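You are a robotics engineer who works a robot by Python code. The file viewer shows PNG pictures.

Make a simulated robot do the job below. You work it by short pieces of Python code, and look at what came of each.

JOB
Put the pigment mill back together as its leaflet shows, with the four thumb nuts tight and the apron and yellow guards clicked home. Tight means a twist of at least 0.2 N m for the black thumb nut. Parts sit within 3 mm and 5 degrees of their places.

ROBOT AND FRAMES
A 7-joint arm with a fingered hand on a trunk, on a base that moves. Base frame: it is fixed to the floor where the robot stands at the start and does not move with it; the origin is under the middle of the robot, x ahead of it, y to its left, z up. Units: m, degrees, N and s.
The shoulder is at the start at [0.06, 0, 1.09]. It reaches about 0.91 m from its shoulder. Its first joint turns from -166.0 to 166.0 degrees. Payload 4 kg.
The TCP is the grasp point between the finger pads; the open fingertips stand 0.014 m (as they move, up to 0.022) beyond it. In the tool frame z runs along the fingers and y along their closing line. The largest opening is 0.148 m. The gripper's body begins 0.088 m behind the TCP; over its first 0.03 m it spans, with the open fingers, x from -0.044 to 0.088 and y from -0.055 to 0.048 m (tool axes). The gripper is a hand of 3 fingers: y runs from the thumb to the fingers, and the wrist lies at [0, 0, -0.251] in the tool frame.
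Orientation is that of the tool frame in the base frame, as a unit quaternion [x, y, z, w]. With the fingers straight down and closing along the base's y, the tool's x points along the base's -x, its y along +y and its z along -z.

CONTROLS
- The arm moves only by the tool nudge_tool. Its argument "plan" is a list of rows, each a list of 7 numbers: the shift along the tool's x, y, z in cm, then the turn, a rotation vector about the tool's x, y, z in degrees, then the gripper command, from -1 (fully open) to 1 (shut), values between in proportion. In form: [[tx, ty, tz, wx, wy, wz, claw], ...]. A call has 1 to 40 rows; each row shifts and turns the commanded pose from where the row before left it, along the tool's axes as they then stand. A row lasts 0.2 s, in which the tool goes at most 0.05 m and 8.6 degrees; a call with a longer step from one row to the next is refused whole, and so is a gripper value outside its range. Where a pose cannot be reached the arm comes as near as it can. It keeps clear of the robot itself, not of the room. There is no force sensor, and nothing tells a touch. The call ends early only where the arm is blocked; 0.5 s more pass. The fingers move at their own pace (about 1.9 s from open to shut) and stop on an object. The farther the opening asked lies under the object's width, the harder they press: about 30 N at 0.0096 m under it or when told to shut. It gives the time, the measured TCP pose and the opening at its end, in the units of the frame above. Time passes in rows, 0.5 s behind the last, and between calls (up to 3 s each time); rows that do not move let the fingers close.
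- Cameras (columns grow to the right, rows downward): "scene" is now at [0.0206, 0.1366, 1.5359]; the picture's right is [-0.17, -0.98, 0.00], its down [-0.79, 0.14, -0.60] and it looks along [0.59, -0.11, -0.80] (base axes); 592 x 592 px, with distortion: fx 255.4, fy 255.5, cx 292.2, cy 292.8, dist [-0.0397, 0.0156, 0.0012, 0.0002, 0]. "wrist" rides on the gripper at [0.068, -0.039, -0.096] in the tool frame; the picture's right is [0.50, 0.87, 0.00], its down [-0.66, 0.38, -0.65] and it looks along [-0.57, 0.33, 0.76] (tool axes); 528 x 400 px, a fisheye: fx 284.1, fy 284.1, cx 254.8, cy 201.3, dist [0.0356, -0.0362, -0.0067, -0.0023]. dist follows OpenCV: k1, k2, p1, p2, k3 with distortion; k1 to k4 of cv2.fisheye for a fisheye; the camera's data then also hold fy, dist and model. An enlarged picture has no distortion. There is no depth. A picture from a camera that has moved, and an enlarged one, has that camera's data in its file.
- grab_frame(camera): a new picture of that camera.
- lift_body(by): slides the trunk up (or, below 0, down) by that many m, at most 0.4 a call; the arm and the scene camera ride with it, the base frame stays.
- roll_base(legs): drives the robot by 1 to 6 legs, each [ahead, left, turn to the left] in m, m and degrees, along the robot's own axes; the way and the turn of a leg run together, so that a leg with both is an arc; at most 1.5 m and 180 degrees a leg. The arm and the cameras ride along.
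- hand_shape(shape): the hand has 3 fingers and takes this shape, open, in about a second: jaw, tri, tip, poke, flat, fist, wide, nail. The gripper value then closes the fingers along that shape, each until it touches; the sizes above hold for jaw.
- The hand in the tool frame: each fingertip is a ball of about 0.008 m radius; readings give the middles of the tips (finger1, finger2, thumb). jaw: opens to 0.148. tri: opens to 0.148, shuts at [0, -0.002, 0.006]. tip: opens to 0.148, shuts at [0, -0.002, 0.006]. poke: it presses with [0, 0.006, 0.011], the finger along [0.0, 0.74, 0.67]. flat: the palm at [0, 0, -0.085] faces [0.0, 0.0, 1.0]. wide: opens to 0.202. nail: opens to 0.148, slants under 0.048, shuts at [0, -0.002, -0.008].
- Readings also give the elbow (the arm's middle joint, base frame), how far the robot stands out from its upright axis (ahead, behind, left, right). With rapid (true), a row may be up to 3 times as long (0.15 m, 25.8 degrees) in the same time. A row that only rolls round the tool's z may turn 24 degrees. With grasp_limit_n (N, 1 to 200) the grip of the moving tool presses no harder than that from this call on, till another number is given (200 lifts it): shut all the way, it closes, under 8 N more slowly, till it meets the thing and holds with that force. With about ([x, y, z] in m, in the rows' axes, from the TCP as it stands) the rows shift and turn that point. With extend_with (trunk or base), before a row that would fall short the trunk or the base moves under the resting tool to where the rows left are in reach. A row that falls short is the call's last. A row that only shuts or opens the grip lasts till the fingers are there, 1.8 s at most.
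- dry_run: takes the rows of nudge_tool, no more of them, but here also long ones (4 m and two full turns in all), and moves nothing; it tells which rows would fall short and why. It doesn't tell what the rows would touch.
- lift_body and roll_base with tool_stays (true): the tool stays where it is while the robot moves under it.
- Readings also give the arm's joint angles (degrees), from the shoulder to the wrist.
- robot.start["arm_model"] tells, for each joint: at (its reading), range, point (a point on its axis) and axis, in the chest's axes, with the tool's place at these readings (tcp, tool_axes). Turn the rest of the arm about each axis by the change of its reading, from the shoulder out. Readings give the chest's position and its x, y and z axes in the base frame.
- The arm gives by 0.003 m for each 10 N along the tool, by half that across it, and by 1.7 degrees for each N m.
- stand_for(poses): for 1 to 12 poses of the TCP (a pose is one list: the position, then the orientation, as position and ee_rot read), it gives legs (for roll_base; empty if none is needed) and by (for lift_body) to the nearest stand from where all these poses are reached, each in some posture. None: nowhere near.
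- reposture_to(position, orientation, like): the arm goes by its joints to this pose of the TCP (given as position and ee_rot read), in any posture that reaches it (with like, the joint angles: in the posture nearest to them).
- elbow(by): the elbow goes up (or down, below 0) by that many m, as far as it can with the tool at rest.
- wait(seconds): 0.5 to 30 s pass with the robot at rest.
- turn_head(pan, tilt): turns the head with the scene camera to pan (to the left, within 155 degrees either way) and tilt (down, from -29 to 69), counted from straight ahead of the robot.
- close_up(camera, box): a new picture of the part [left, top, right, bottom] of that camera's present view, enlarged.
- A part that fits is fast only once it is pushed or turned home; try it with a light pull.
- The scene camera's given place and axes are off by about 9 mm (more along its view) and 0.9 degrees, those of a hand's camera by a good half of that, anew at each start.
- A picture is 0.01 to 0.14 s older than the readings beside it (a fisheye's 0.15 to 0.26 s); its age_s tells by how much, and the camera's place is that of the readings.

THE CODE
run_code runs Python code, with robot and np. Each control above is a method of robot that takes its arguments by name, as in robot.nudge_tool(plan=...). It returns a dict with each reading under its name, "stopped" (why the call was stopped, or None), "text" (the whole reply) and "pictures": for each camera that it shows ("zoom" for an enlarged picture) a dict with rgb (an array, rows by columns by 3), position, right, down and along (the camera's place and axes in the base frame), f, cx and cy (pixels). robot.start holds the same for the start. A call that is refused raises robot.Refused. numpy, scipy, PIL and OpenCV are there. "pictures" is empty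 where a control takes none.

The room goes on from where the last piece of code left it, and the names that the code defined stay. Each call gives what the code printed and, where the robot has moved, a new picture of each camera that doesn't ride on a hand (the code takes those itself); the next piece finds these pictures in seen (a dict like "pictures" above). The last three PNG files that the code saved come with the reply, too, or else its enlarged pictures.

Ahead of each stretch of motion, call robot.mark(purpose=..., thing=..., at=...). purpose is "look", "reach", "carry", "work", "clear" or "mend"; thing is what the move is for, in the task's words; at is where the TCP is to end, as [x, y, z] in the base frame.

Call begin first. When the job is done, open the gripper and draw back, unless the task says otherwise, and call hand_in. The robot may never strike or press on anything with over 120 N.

Request:
begin()

```text
The code runs in /workdir/runs/start0.
t: 0.0
position: [0.3454, -0.3153, 1.1967]
ee_rot: [0.001, 1.0, 0.0, 0.0]
width: 0.1479
shape: jaw
fingertips: [[0.0706, 0.0406, 0.0063], [-0.071, 0.0417, 0.0056], [0.0, -0.0821, 0.0061]]
joint angles: [69.8, 12.4, 27.3, 78.9, -5.6, 90.0, -133.0]
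elbow: [0.1102, -0.093, 1.4127]
trunk travel left (down, up): [-0.525, 0.065]
robot x, y, heading: [-0.0004, 0.0013, 0.1]
stands out: [0.428, 0.285, 0.325, 0.406]
chest position: [0.0002, 0.0007, 1.0908]
chest axes: [[1.0, 0.0, 0.0], [0.0, 1.0, 0.0], [0.0, 0.0, 1.0]]
head pan, tilt: [-10.1, 53.0]
at 0 s; pictures: scene
```

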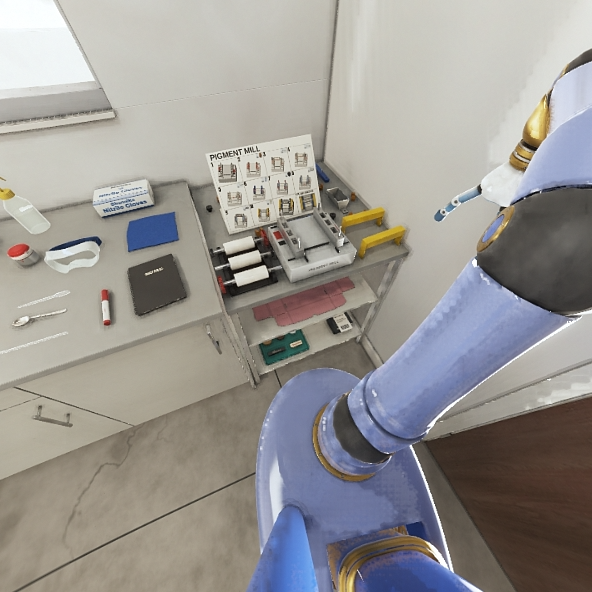

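```python
print(robot.start.keys())
print(robot.start['arm_model'])
from PIL import Image
def sv(p,name):
    Image.fromarray(p['rgb']).save(name)
r=robot.close_up(camera='scene',box=[200,125,330,255]); z=r['pictures']['zoom']; sv(z,'a.png'); print({k:v for k,v in z.items() if k!='rgb'}, z['rgb'].shape)
r=robot.close_up(camera='scene',box=[200,140,420,360]); z=r['pictures']['zoom']; sv(z,'b.png')
r=robot.grab_frame(camera='wrist'); sv(r['pictures']['wrist'],'c.png'); print({k:v for k,v in r['pictures']['wrist'].items() if k!='rgb'})
```

```text
dict_keys(['stopped', 'text', 't', 'position', 'ee_rot', 'width', 'shape', 'fingertips', 'joint angles', 'elbow', 'trunk travel left (down, up)', 'robot x, y, heading', 'stands out', 'chest position', 'chest axes', 'head pan, tilt', 'pictures', 'arm_model'])
{'at': [69.81, 12.39, 27.3, 78.92, -5.62, 90.01, -133.01], 'range': [[-164.0, 164.0], [-84.0, 118.0], [-147.0, 147.0], [2.0, 147.0], [-164.0, 164.0], [-115.0, 115.0], [-172.0, 172.0]], 'point': [[0.06, 0.0, -0.1617], [0.06, 0.0, 0.0002], [0.0675, -0.0203, 0.0988], [0.1116, -0.0917, 0.322], [0.1847, -0.165, 0.3584], [0.3454, -0.3151, 0.3585], [0.3455, -0.3151, 0.2885]], 'axis': [[0.0, 0.0, -1.0], [0.9385, 0.3452, 0.0], [0.0741, -0.2014, 0.9767], [0.6794, 0.7272, 0.0984], [0.7307, -0.6827, 0.0005], [0.6827, 0.7307, 0.0004], [0.0006, 0.0, -1.0]], 'slides': [False, False, False, False, False, False, False], 'tcp': [0.3456, -0.3151, 0.1078], 'tool_axes': [[-1.0, 0.0008, -0.0006], [0.0008, 1.0, 0.0], [0.0006, 0.0, -1.0]]}
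{'position': array([0.0206, 0.1366, 1.5359]), 'right': array([-0.1746, -0.9846,  0.    ]), 'down': array([-0.7863,  0.1394, -0.6019]), 'along': array([ 0.5927, -0.1051, -0.7985]), 'f': 1133.9, 'cx': 419.5, 'cy': 760.1, 'age_s': 0.035} (592, 592, 3)
{'position': array([ 0.2773, -0.3536,  1.2938]), 'right': array([-4.999e-01,  8.661e-01, -2.000e-04]), 'down': array([0.6549, 0.3782, 0.6542]), 'along': array([ 0.5667,  0.3269, -0.7563]), 'f': 284.1, 'cx': 254.8, 'cy': 201.3, 'fy': 284.1, 'dist': array([ 0.0356, -0.0362, -0.0067, -0.0023]), 'model': 'fisheye', 'age_s': 0.244}
at 0 s; pictures: a.png, b.png, c.png
```

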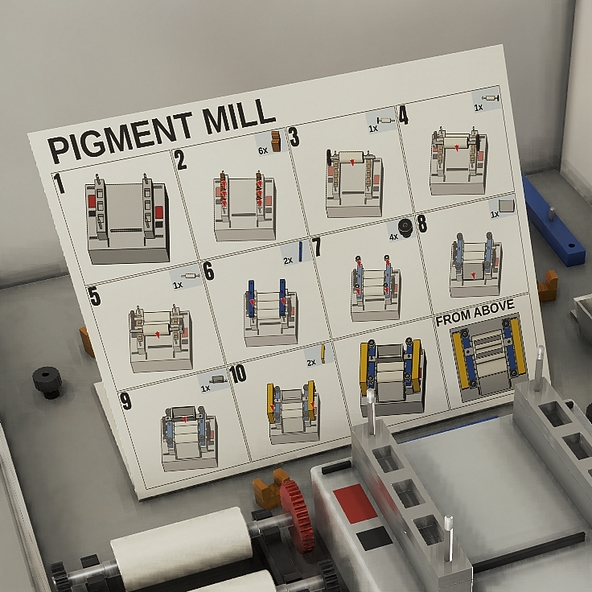

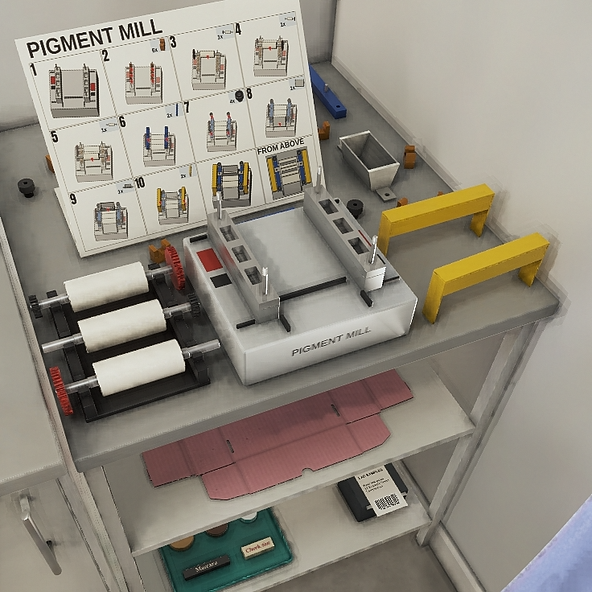

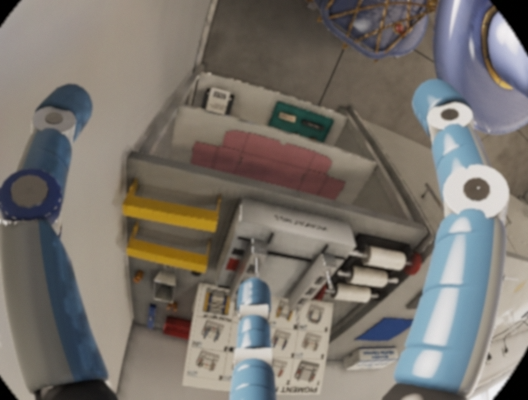

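```python
def zoom(box,name,cam='scene',scale=1):
    r=robot.close_up(camera=cam,box=box); z=r['pictures']['zoom']
    im=Image.fromarray(z['rgb'])
    if scale!=1: im=im.resize((int(im.width*scale),int(im.height*scale)),Image.LANCZOS)
    im.save(name); return z
zoom([208,148,268,208],'a.png',scale=1.7)
zoom([258,138,318,198],'b.png',scale=1.7)
zoom([222,180,282,240],'c.png',scale=1.7)
```

```text
at 0 s; pictures: a.png, b.png, c.png
```

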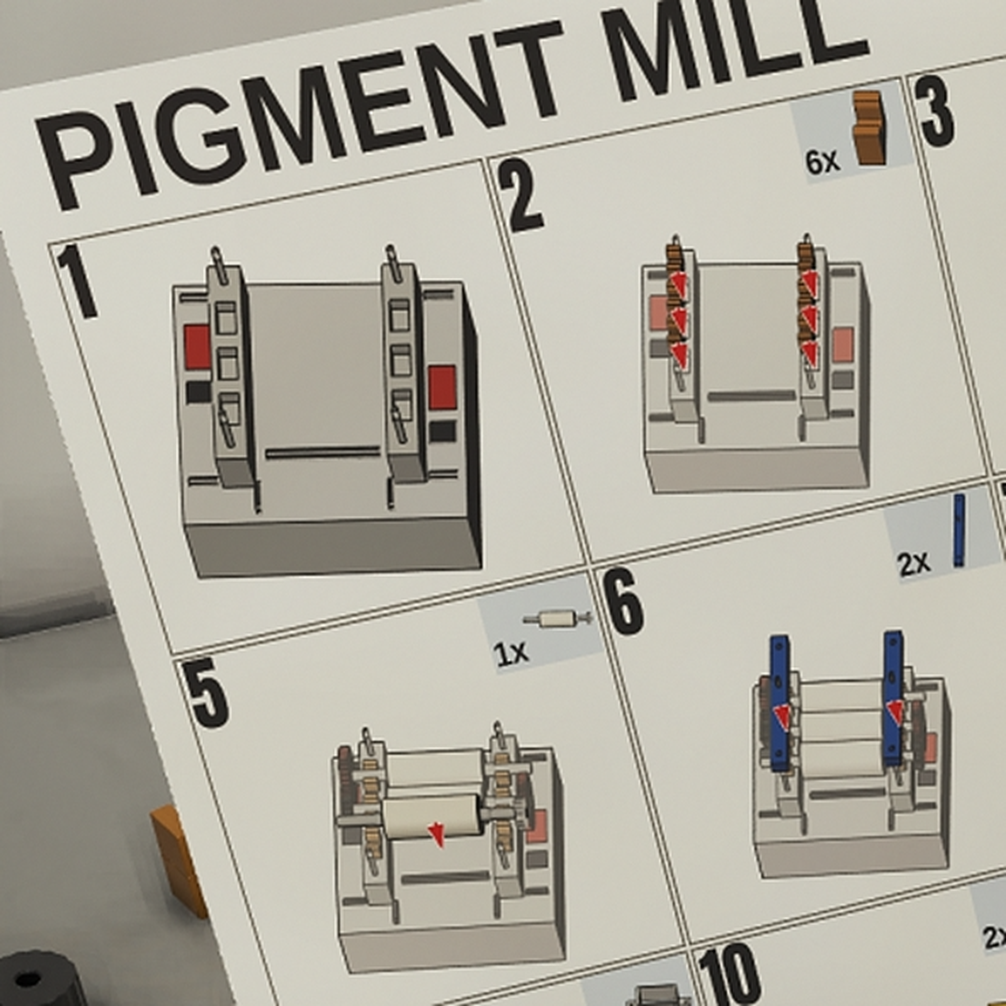

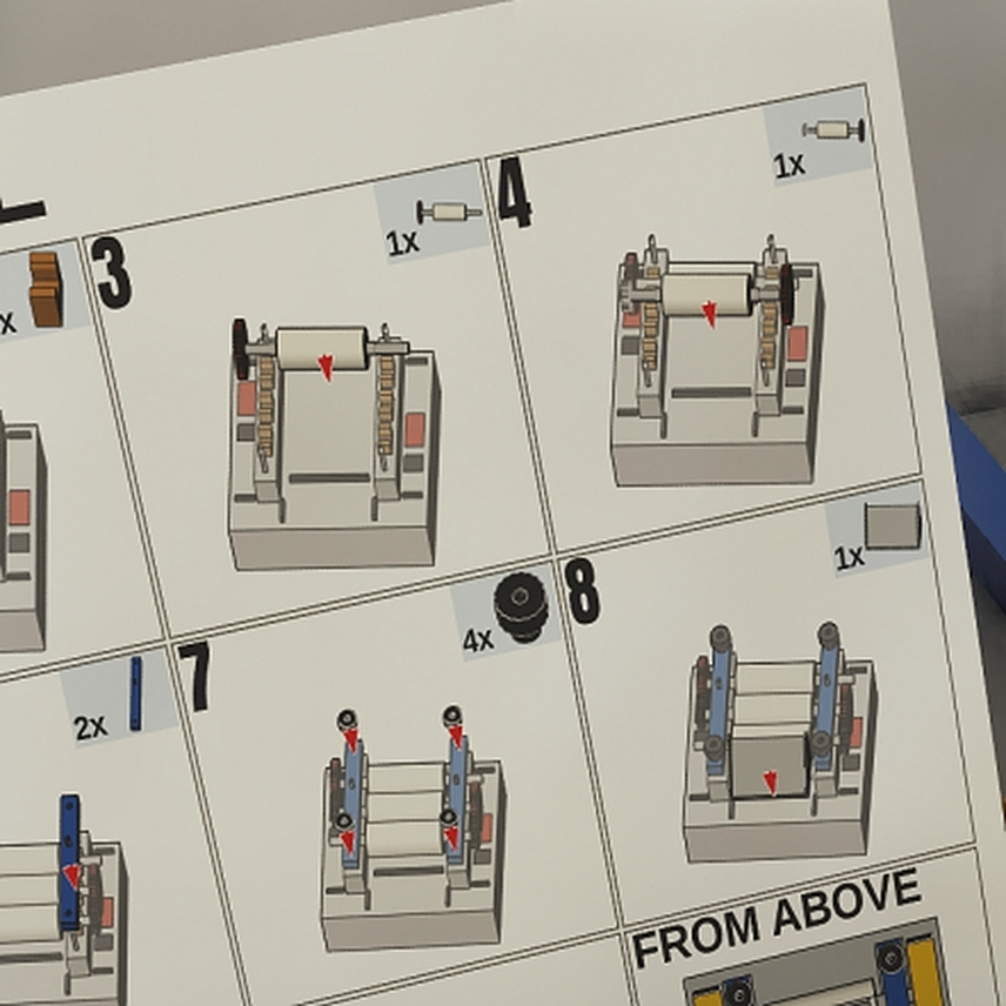

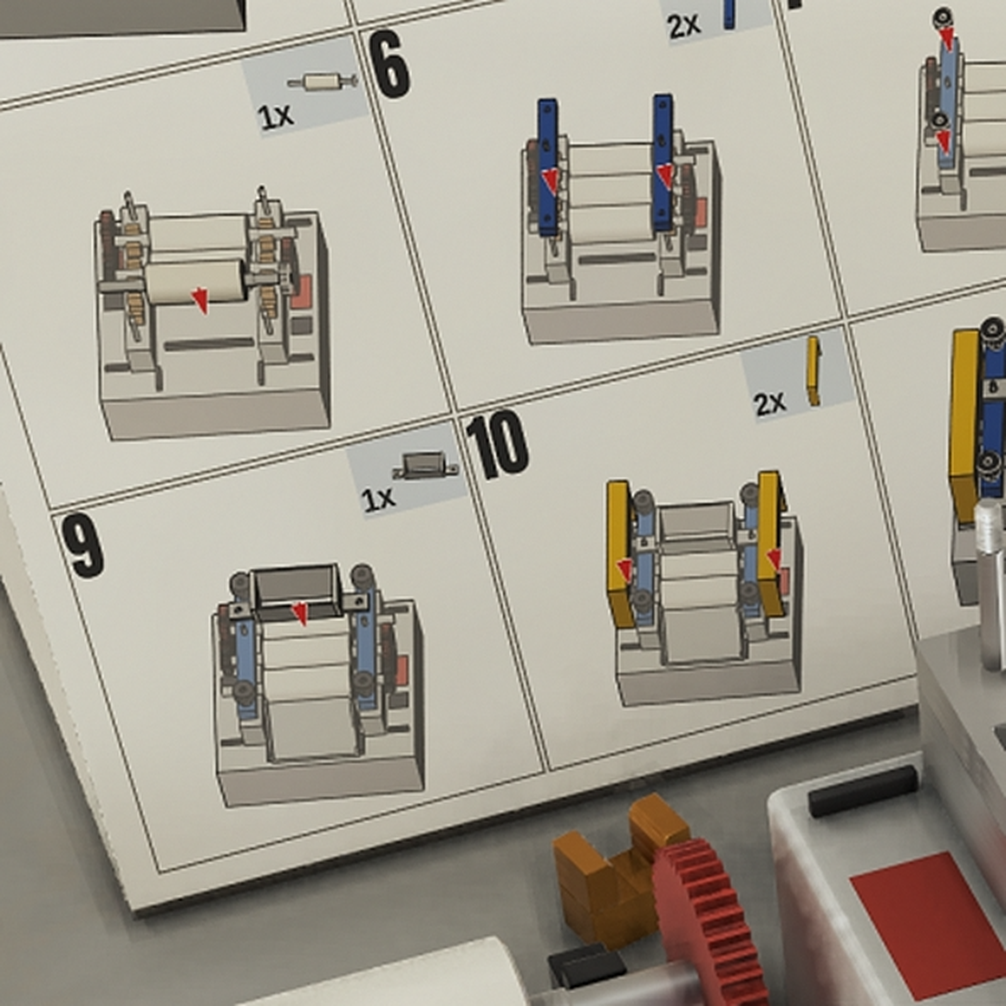

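```python
zoom([272,180,322,230],'a.png',scale=1.7)
zoom([300,150,380,230],'b.png',scale=1.7)
zoom([260,200,360,300],'c.png',scale=1.7)
```

```text
at 0 s; pictures: a.png, b.png, c.png
```

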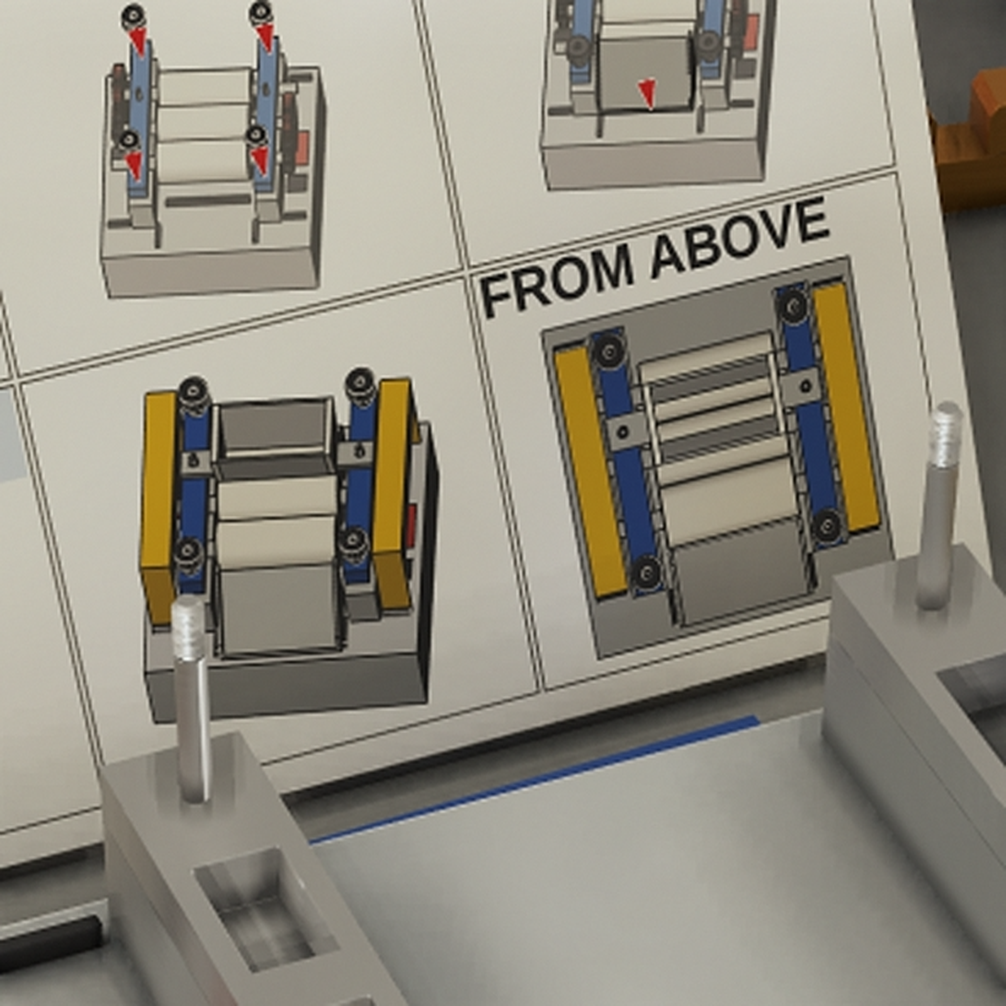

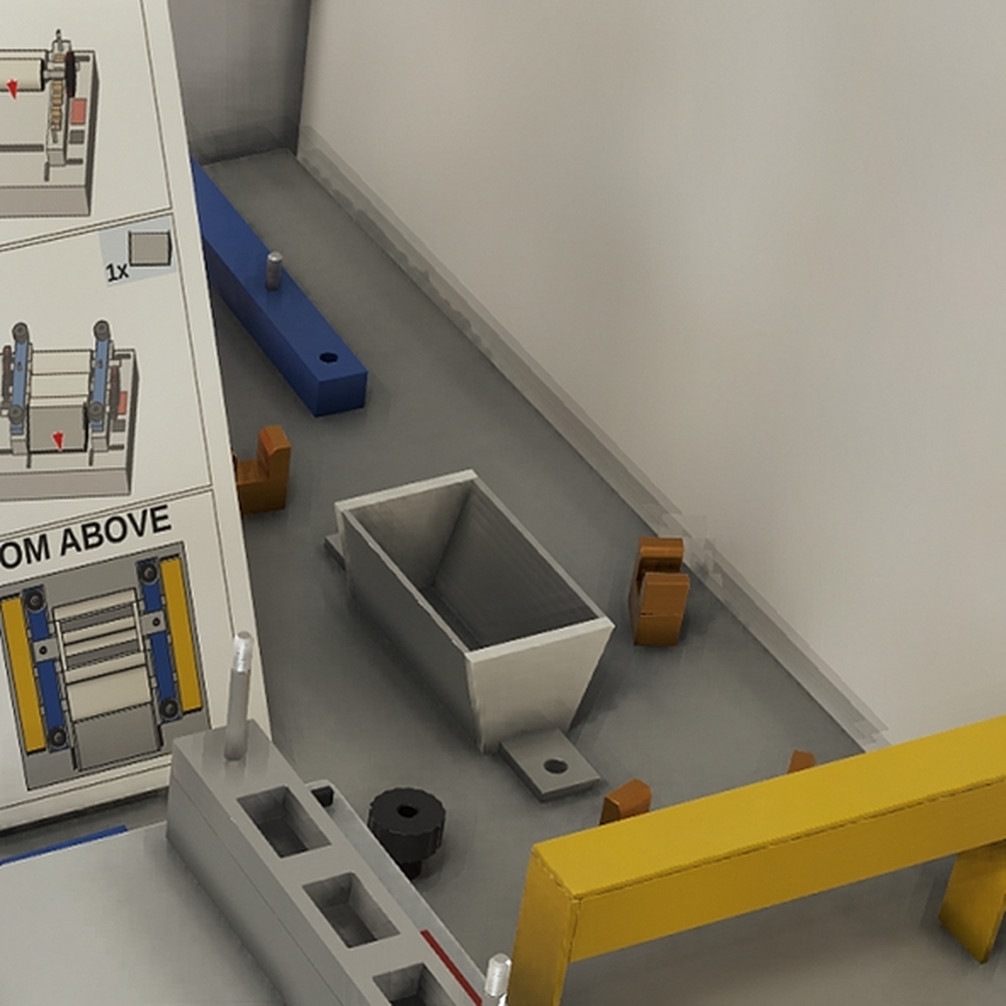

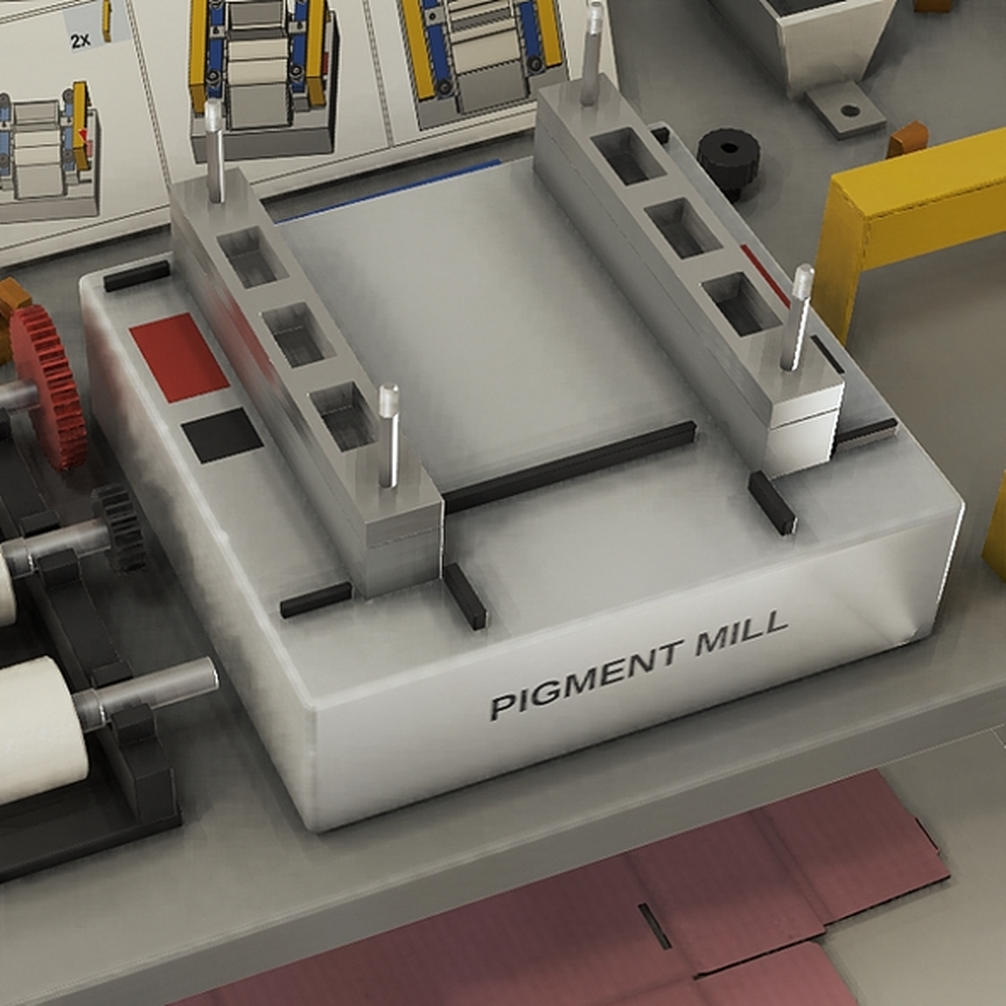

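```python
zoom([185,175,265,255],'a.png',scale=1.7)
zoom([200,220,290,310],'b.png',scale=1.7)
zoom([330,190,420,280],'c.png',scale=1.7)
```

```text
at 0 s; pictures: a.png, b.png, c.png
```

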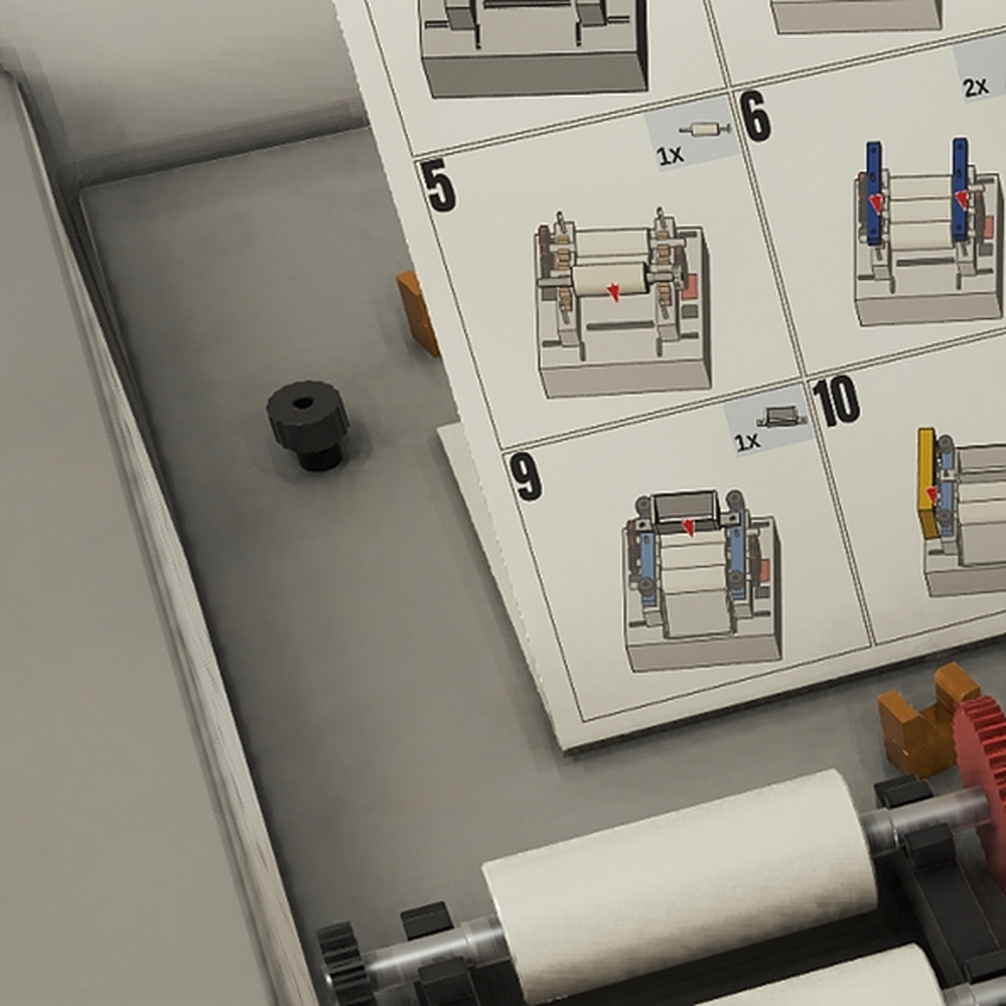

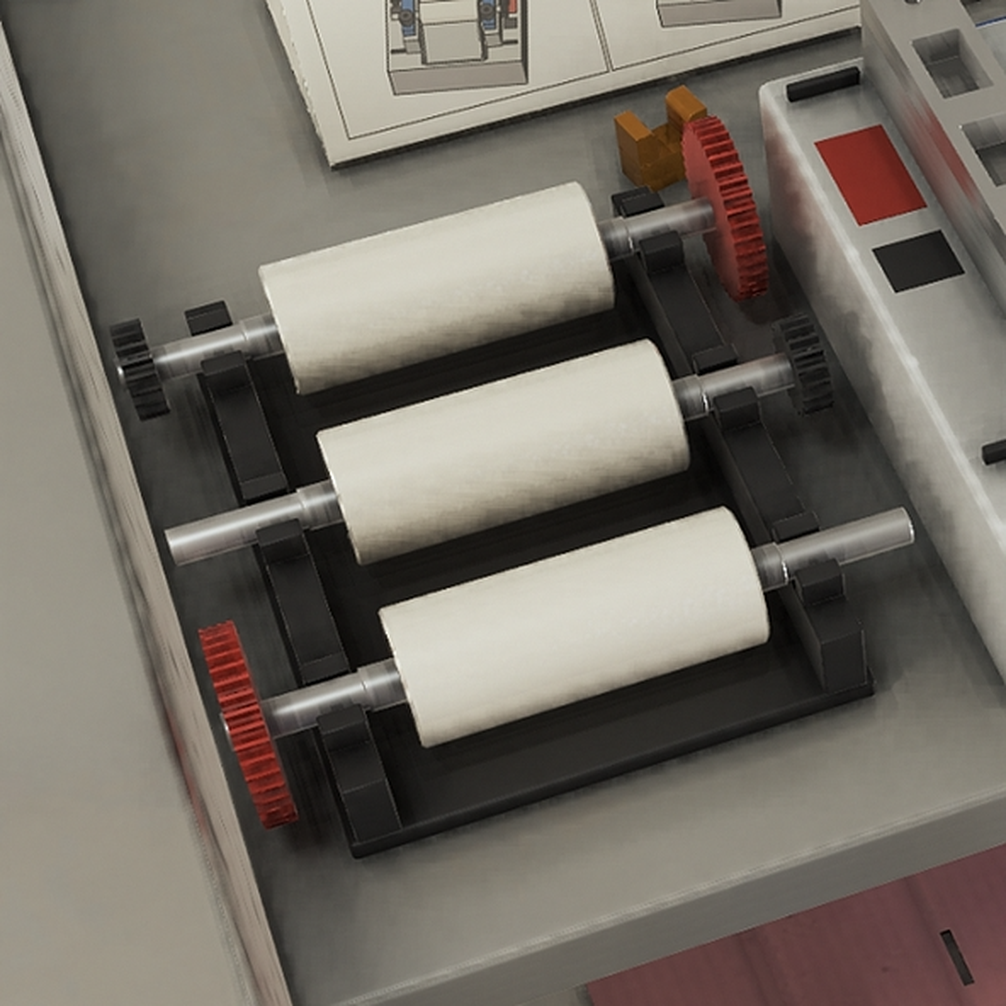

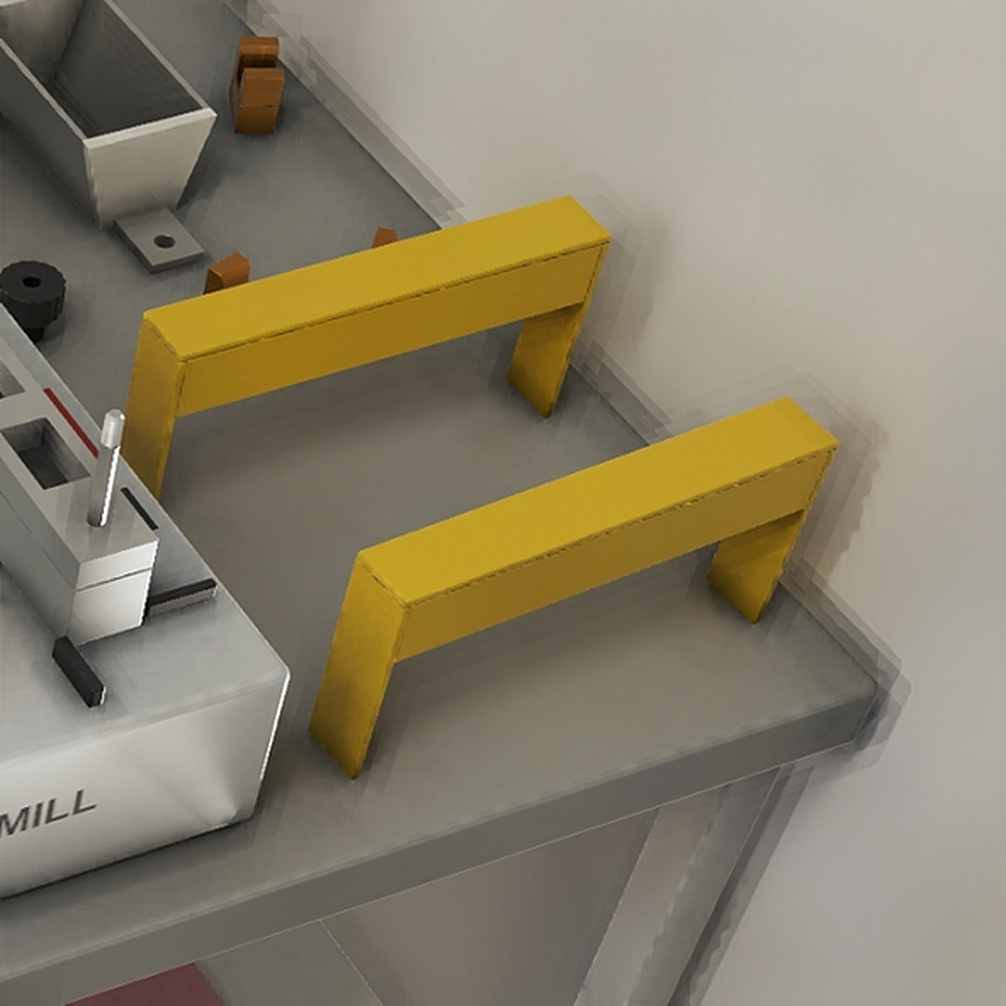

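```python
zw1=zoom([110,170,290,350],'a.png',cam='wrist',scale=2)
print({k:v for k,v in zw1.items() if k!='rgb'}, zw1['rgb'].shape)
zw2=zoom([120,255,220,355],'b.png',cam='wrist',scale=2)
zw3=zoom([220,180,420,380],'c.png',cam='wrist',scale=2)
print(robot.start['text'])
```

```text
{'position': array([ 0.2773, -0.3536,  1.2938]), 'right': array([-4.999e-01,  8.661e-01, -2.000e-04]), 'down': array([0.6549, 0.3782, 0.6542]), 'along': array([ 0.5667,  0.3269, -0.7563]), 'f': 699.2, 'cx': 432.3, 'cy': 84.1, 'age_s': 0.244} (528, 528, 3)
t: 0.0
position: [0.3454, -0.3153, 1.1967]
ee_rot: [0.001, 1.0, 0.0, 0.0]
width: 0.1479
shape: jaw
fingertips: [[0.0706, 0.0406, 0.0063], [-0.071, 0.0417, 0.0056], [0.0, -0.0821, 0.0061]]
joint angles: [69.8, 12.4, 27.3, 78.9, -5.6, 90.0, -133.0]
elbow: [0.1102, -0.093, 1.4127]
trunk travel left (down, up): [-0.525, 0.065]
robot x, y, heading: [-0.0004, 0.0013, 0.1]
stands out: [0.428, 0.285, 0.325, 0.406]
chest position: [0.0002, 0.0007, 1.0908]
chest axes: [[1.0, 0.0, 0.0], [0.0, 1.0, 0.0], [0.0, 0.0, 1.0]]
head pan, tilt: [-10.1, 53.0]
at 0 s; pictures: a.png, b.png, c.png
```

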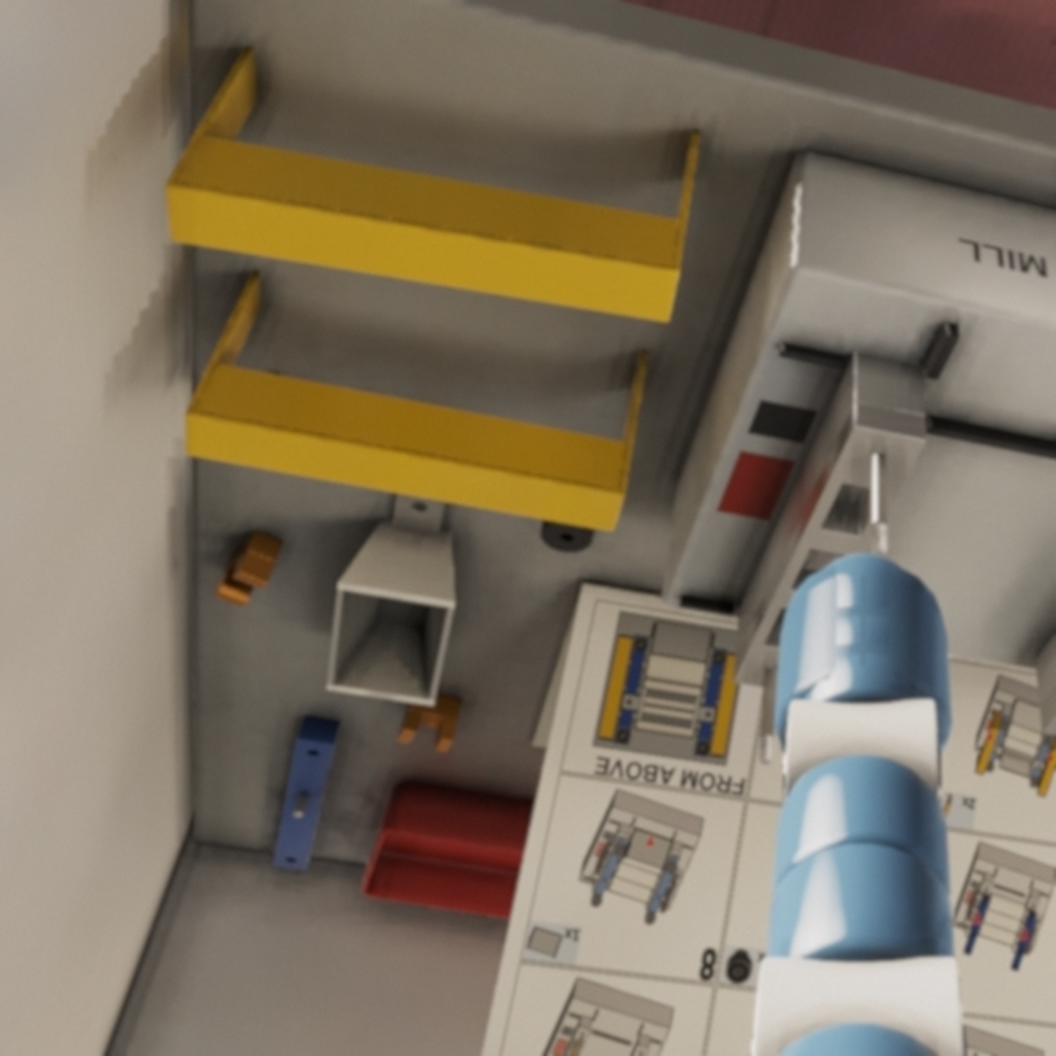

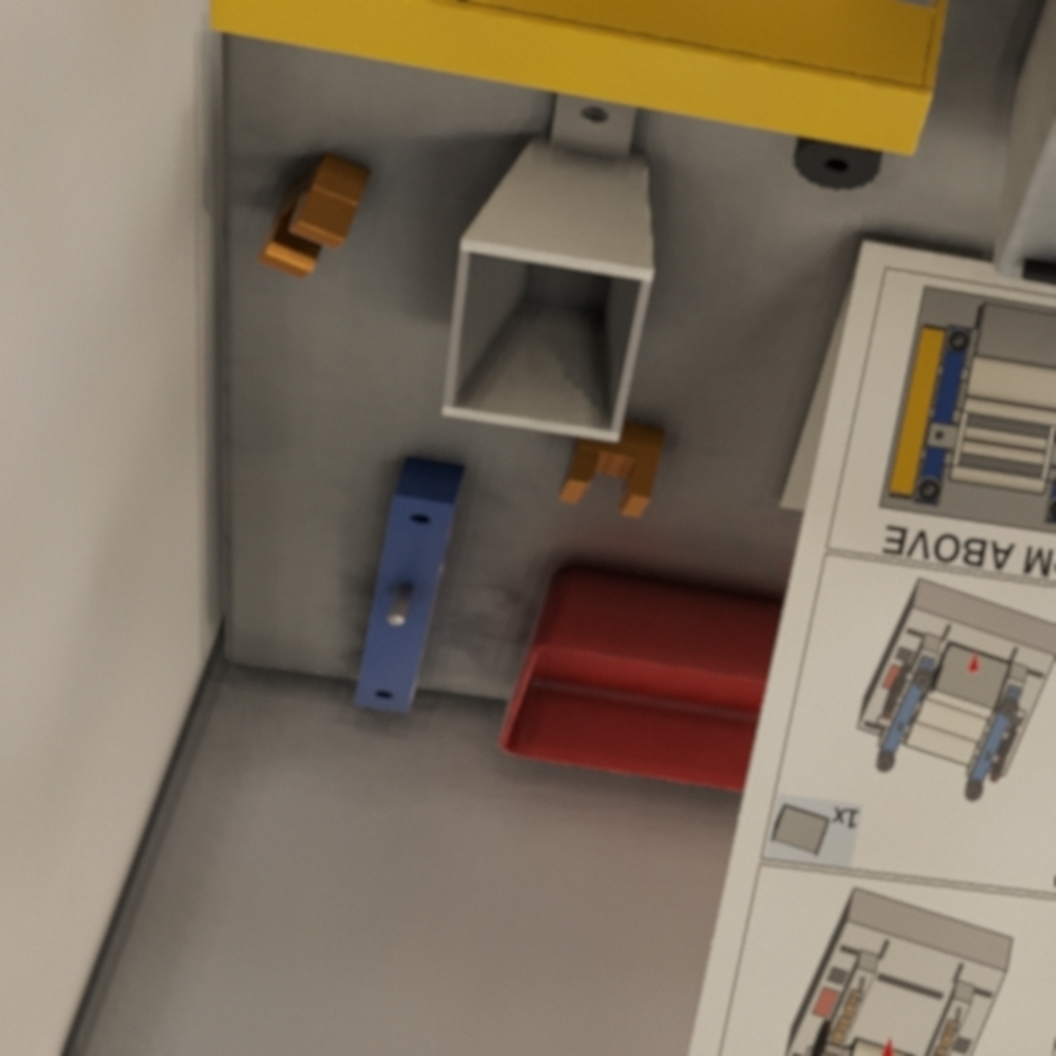

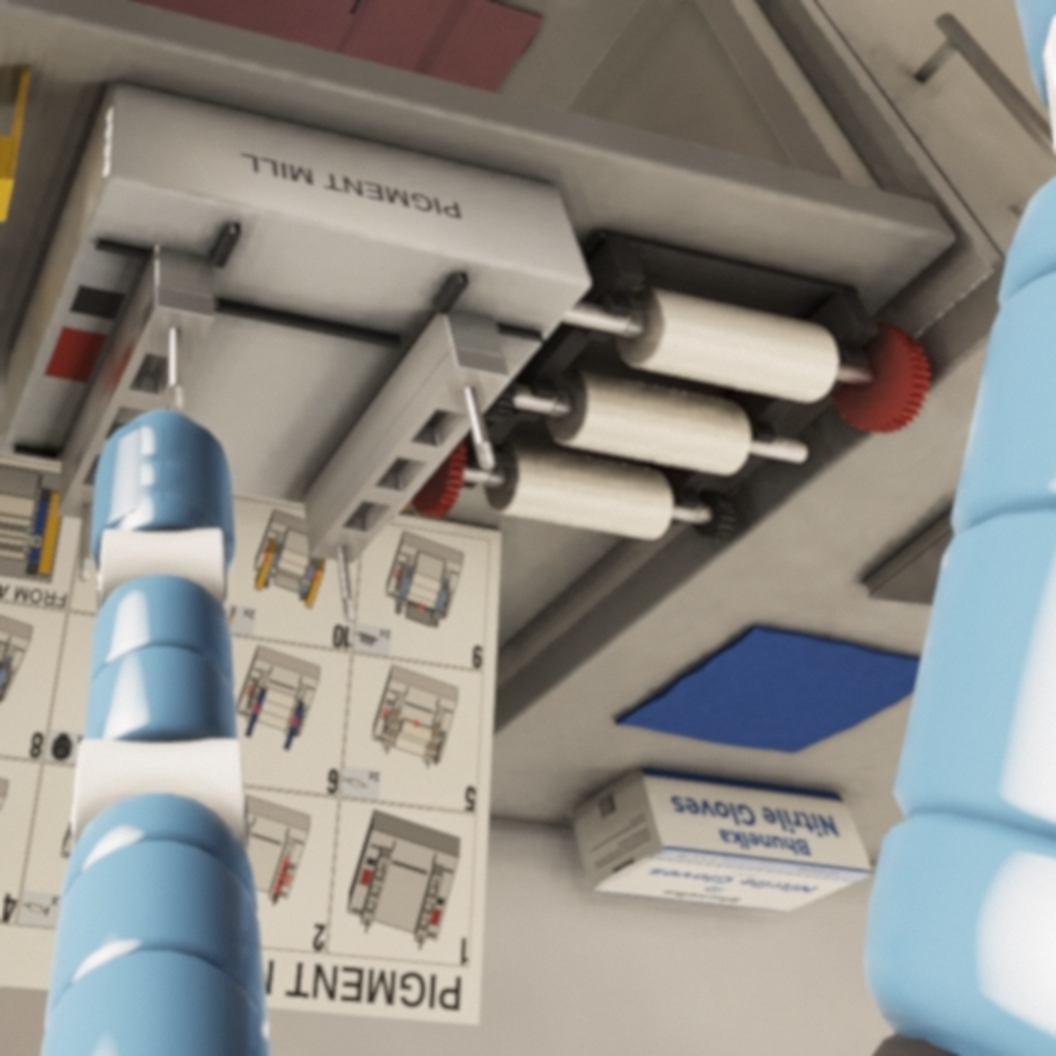

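```python
lib = r'''
import numpy as np, cv2, pickle
from PIL import Image, ImageDraw
from scipy.spatial.transform import Rotation as Rot
from scipy.optimize import least_squares
np.set_printoptions(precision=4,suppress=True,linewidth=160)
def Rc(p): return np.stack([p['right'],p['down'],p['along']],1)
def orth(R):
    U,S,Vt=np.linalg.svd(R); return U@Vt
def ray_cam(p,u,v):
    if p.get('model')=='fisheye':
        K=np.array([[p['f'],0,p['cx']],[0,p['fy'],p['cy']],[0,0,1.]])
        x=cv2.fisheye.undistortPoints(np.array([[[u,v]]],float),K,np.array(p['dist'],float))[0,0]
    elif 'dist' in p and p['dist'] is not None:
        K=np.array([[p['f'],0,p['cx']],[0,p.get('fy',p['f']),p['cy']],[0,0,1.]])
        x=cv2.undistortPoints(np.array([[[u,v]]],float),K,np.array(p['dist'],float))[0,0]
    else:
        x=np.array([(u-p['cx'])/p['f'],(v-p['cy'])/p['f']])
    d=np.array([x[0],x[1],1.]); return d/np.linalg.norm(d)
def ray(p,u,v):
    return np.array(p['position'],float), orth(Rc(p))@ray_cam(p,u,v)
def tri(rays):
    A=np.zeros((3,3)); b=np.zeros(3)
    for o,d in rays:
        M=np.eye(3)-np.outer(d,d); A+=M; b+=M@o
    X=np.linalg.solve(A,b)
    return X,[float(np.linalg.norm((np.eye(3)-np.outer(d,d))@(X-o))) for o,d in rays]
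def onz(p,u,v,z):
    o,d=ray(p,u,v); return o+d*(z-o[2])/d[2]
def proj_cam(p,Xc):
    Xc=np.atleast_2d(Xc)
    if p.get('model')=='fisheye':
        r=np.hypot(Xc[:,0],Xc[:,1]); th=np.arctan2(r,Xc[:,2]); k=p['dist']
        td=th*(1+k[0]*th**2+k[1]*th**4+k[2]*th**6+k[3]*th**8); s=td/np.maximum(r,1e-12)
        return np.stack([p['f']*Xc[:,0]*s+p['cx'],p['fy']*Xc[:,1]*s+p['cy']],1)
    x=Xc[:,0]/Xc[:,2]; y=Xc[:,1]/Xc[:,2]
    if 'dist' in p and p['dist'] is not None:
        k1,k2,p1,p2,k3=p['dist']; r2=x*x+y*y; c=1+k1*r2+k2*r2**2+k3*r2**3
        x,y=x*c+2*p1*x*y+p2*(r2+2*x*x), y*c+p1*(r2+2*y*y)+2*p2*x*y
    return np.stack([p['f']*x+p['cx'],p.get('fy',p['f'])*y+p['cy']],1)
def proj(p,X):
    X=np.atleast_2d(X); return proj_cam(p,(X-np.array(p['position']))@orth(Rc(p)))
'''
open('lib.py','w').write(lib); exec(lib)
zs_mill=zoom([260,200,360,300],'x.png'); zs_g=zoom([330,190,420,280],'x.png'); zs_b=zoom([300,150,380,230],'x.png'); zs_r=zoom([200,220,290,310],'x.png'); zs_l=zoom([185,175,265,255],'x.png'); zs_leaf=zoom([200,125,330,255],'x.png')
import os; os.remove('x.png')
S=1006/592
def rs(z,u,v,s=S): return ray(z,(u+.5)/s-.5,(v+.5)/s-.5)
print('guard1 foot front-left', tri([rs(zs_g,355,778),rs(zw1,697,131,2)]))
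print('guard1 foot front-right', tri([rs(zs_g,755,623),rs(zw1,250,47,2)]))
print('guard1 top front-right', tri([rs(zs_g,837,445),rs(zw1,168,184,2)]))
print('guard1 top back-left', tri([rs(zs_g,357,553),rs(zw1,668,322,2)]))
print('guard2 foot fr', tri([rs(zs_g,549,417),rs(zw1,257,271,2)]))
print('cap hole', tri([rs(zs_b,328,357),rs(zw2,420,518,2)]))
print('hopper hole', tri([rs(zs_b,555,766),rs(zw2,594,114,2)]))
print('nut top', tri([rs(zs_b,407,810),rs(zw2,836,164,2)]))
print('mill FL bottom', tri([rs(zs_mill,316,832),rs(zw3,556,186,2)]))
print('mill FL top', tri([rs(zs_mill,314,706),rs(zw3,590,285,2)]))
print('stud FL top', tri([rs(zs_mill,388,388),rs(zw3,487,465,2)]))
print('leaflet top left', tri([rs(zs_leaf,28,132,1),rs(zw3,478,1024,2)]))
print('leaflet bottom left', tri([rs(zs_leaf,140,498,1),rs(zw3,501,533,2)]))
```

```text
guard1 foot front-left (array([ 0.6246, -0.2331,  0.8591]), [0.004075134623950391, 0.004075134623950467])
guard1 foot front-right (array([ 0.677 , -0.4006,  0.8543]), [0.004053005837956472, 0.004053005837956401])
guard1 top front-right (array([ 0.6796, -0.4026,  0.9318]), [0.0030029710337512627, 0.0030029710337513256])
guard1 top back-left (array([ 0.6509, -0.2244,  0.9371]), [0.002876895176680149, 0.002876895176680155])
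guard2 foot fr (array([ 0.792 , -0.3673,  0.86  ]), [0.0033323067495884926, 0.003332306749588181])
cap hole (array([ 1.1611, -0.2327,  0.8858]), [0.0032527329386348343, 0.0032527329386351374])
hopper hole (array([ 0.9118, -0.2523,  0.8683]), [0.00305325624232109, 0.0030532562423209943])
nut top (array([ 0.8715, -0.1848,  0.8873]), [0.0029884351797219467, 0.0029884351797221684])
mill FL bottom (array([0.5522, 0.0437, 0.8693]), [0.004929118305805418, 0.0049291183058054674])
mill FL top (array([0.5528, 0.0447, 0.934 ]), [0.0032968844067337464, 0.003296884406733851])
stud FL top (array([0.6135, 0.0112, 1.0089]), [0.001883714050029619, 0.0018837140500294514])
leaflet top left (array([0.9682, 0.2736, 1.132 ]), [0.0009988294292374025, 0.0009988294292372394])
leaflet bottom left (array([0.8268, 0.2408, 0.8824]), [0.0025176084492012276, 0.0025176084492011114])
at 0 s; pictures: 020_zoom.png, 021_zoom.png, 022_zoom.png
```

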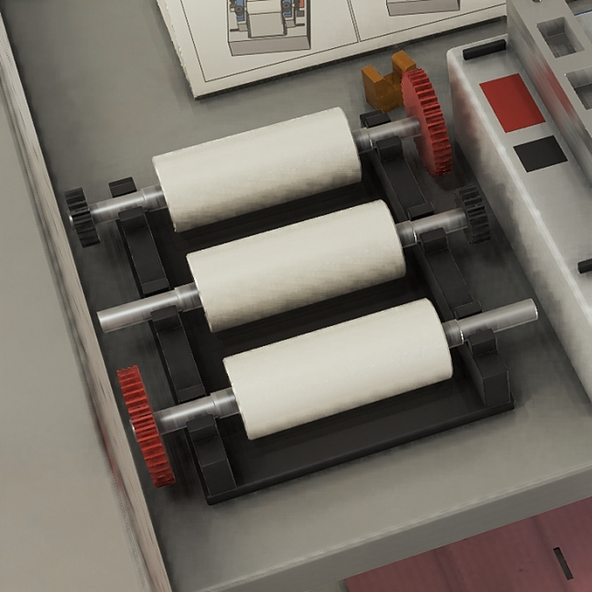

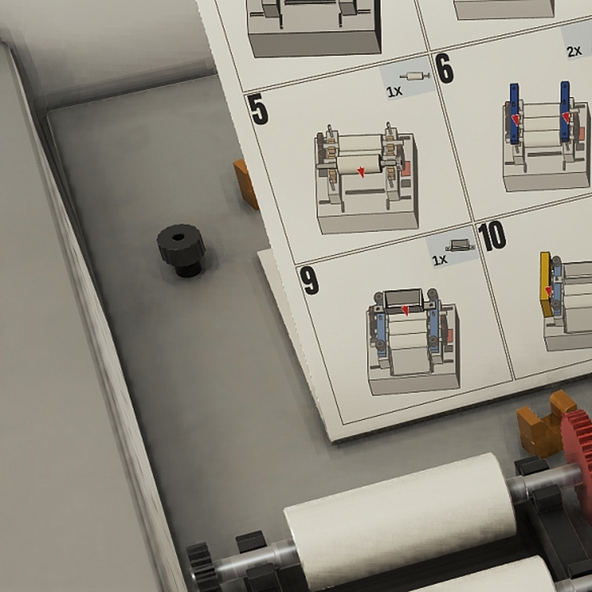

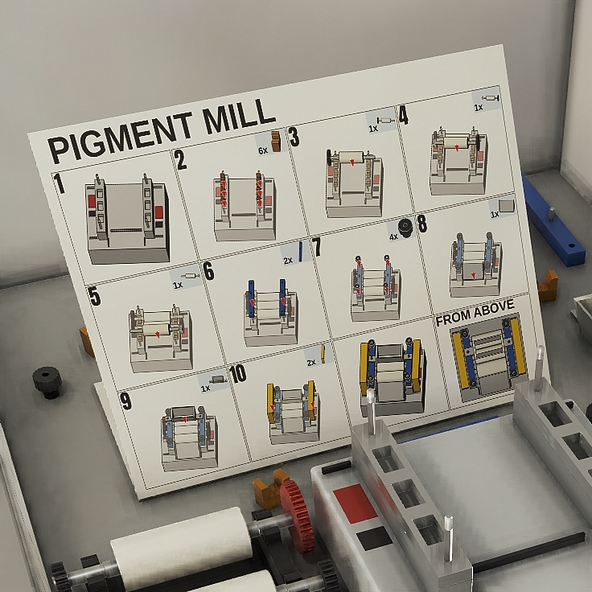

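```python
lib2=r'''
def topview(p,z,x0,x1,y0,y1,res=0.001,grid=0.1):
    xs=np.arange(x1,x0,-res); ys=np.arange(y1,y0,-res)
    X,Y=np.meshgrid(xs,ys,indexing='ij'); P=np.stack([X.ravel(),Y.ravel(),np.full(X.size,z)],1)
    uv=proj(p,P).reshape(X.shape+(2,)).astype(np.float32)
    im=cv2.remap(p['rgb'],uv[...,0],uv[...,1],cv2.INTER_CUBIC)
    im=Image.fromarray(im); d=ImageDraw.Draw(im)
    if grid:
      for gx in np.arange(np.ceil(x0/grid)*grid,x1,grid):
        r=(x1-gx)/res; d.line([(0,r),(im.width,r)],fill=(0,255,0),width=1); d.text((2,r),'%.2f'%gx,fill=(255,255,0))
      for gy in np.arange(np.ceil(y0/grid)*grid,y1,grid):
        c=(y1-gy)/res; d.line([(c,0),(c,im.height)],fill=(0,255,0),width=1); d.text((c+2,2),'%.2f'%gy,fill=(255,255,0))
    return im
'''
open('lib.py','a').write(lib2); exec(lib2)
zz=zoom([150,110,450,410],'b.png',scale=1.7)
topview(zz,0.86,0.3,1.5,-0.7,0.6,0.00125).save('a.png')
```

```text
at 0 s; pictures: b.png, a.png
```

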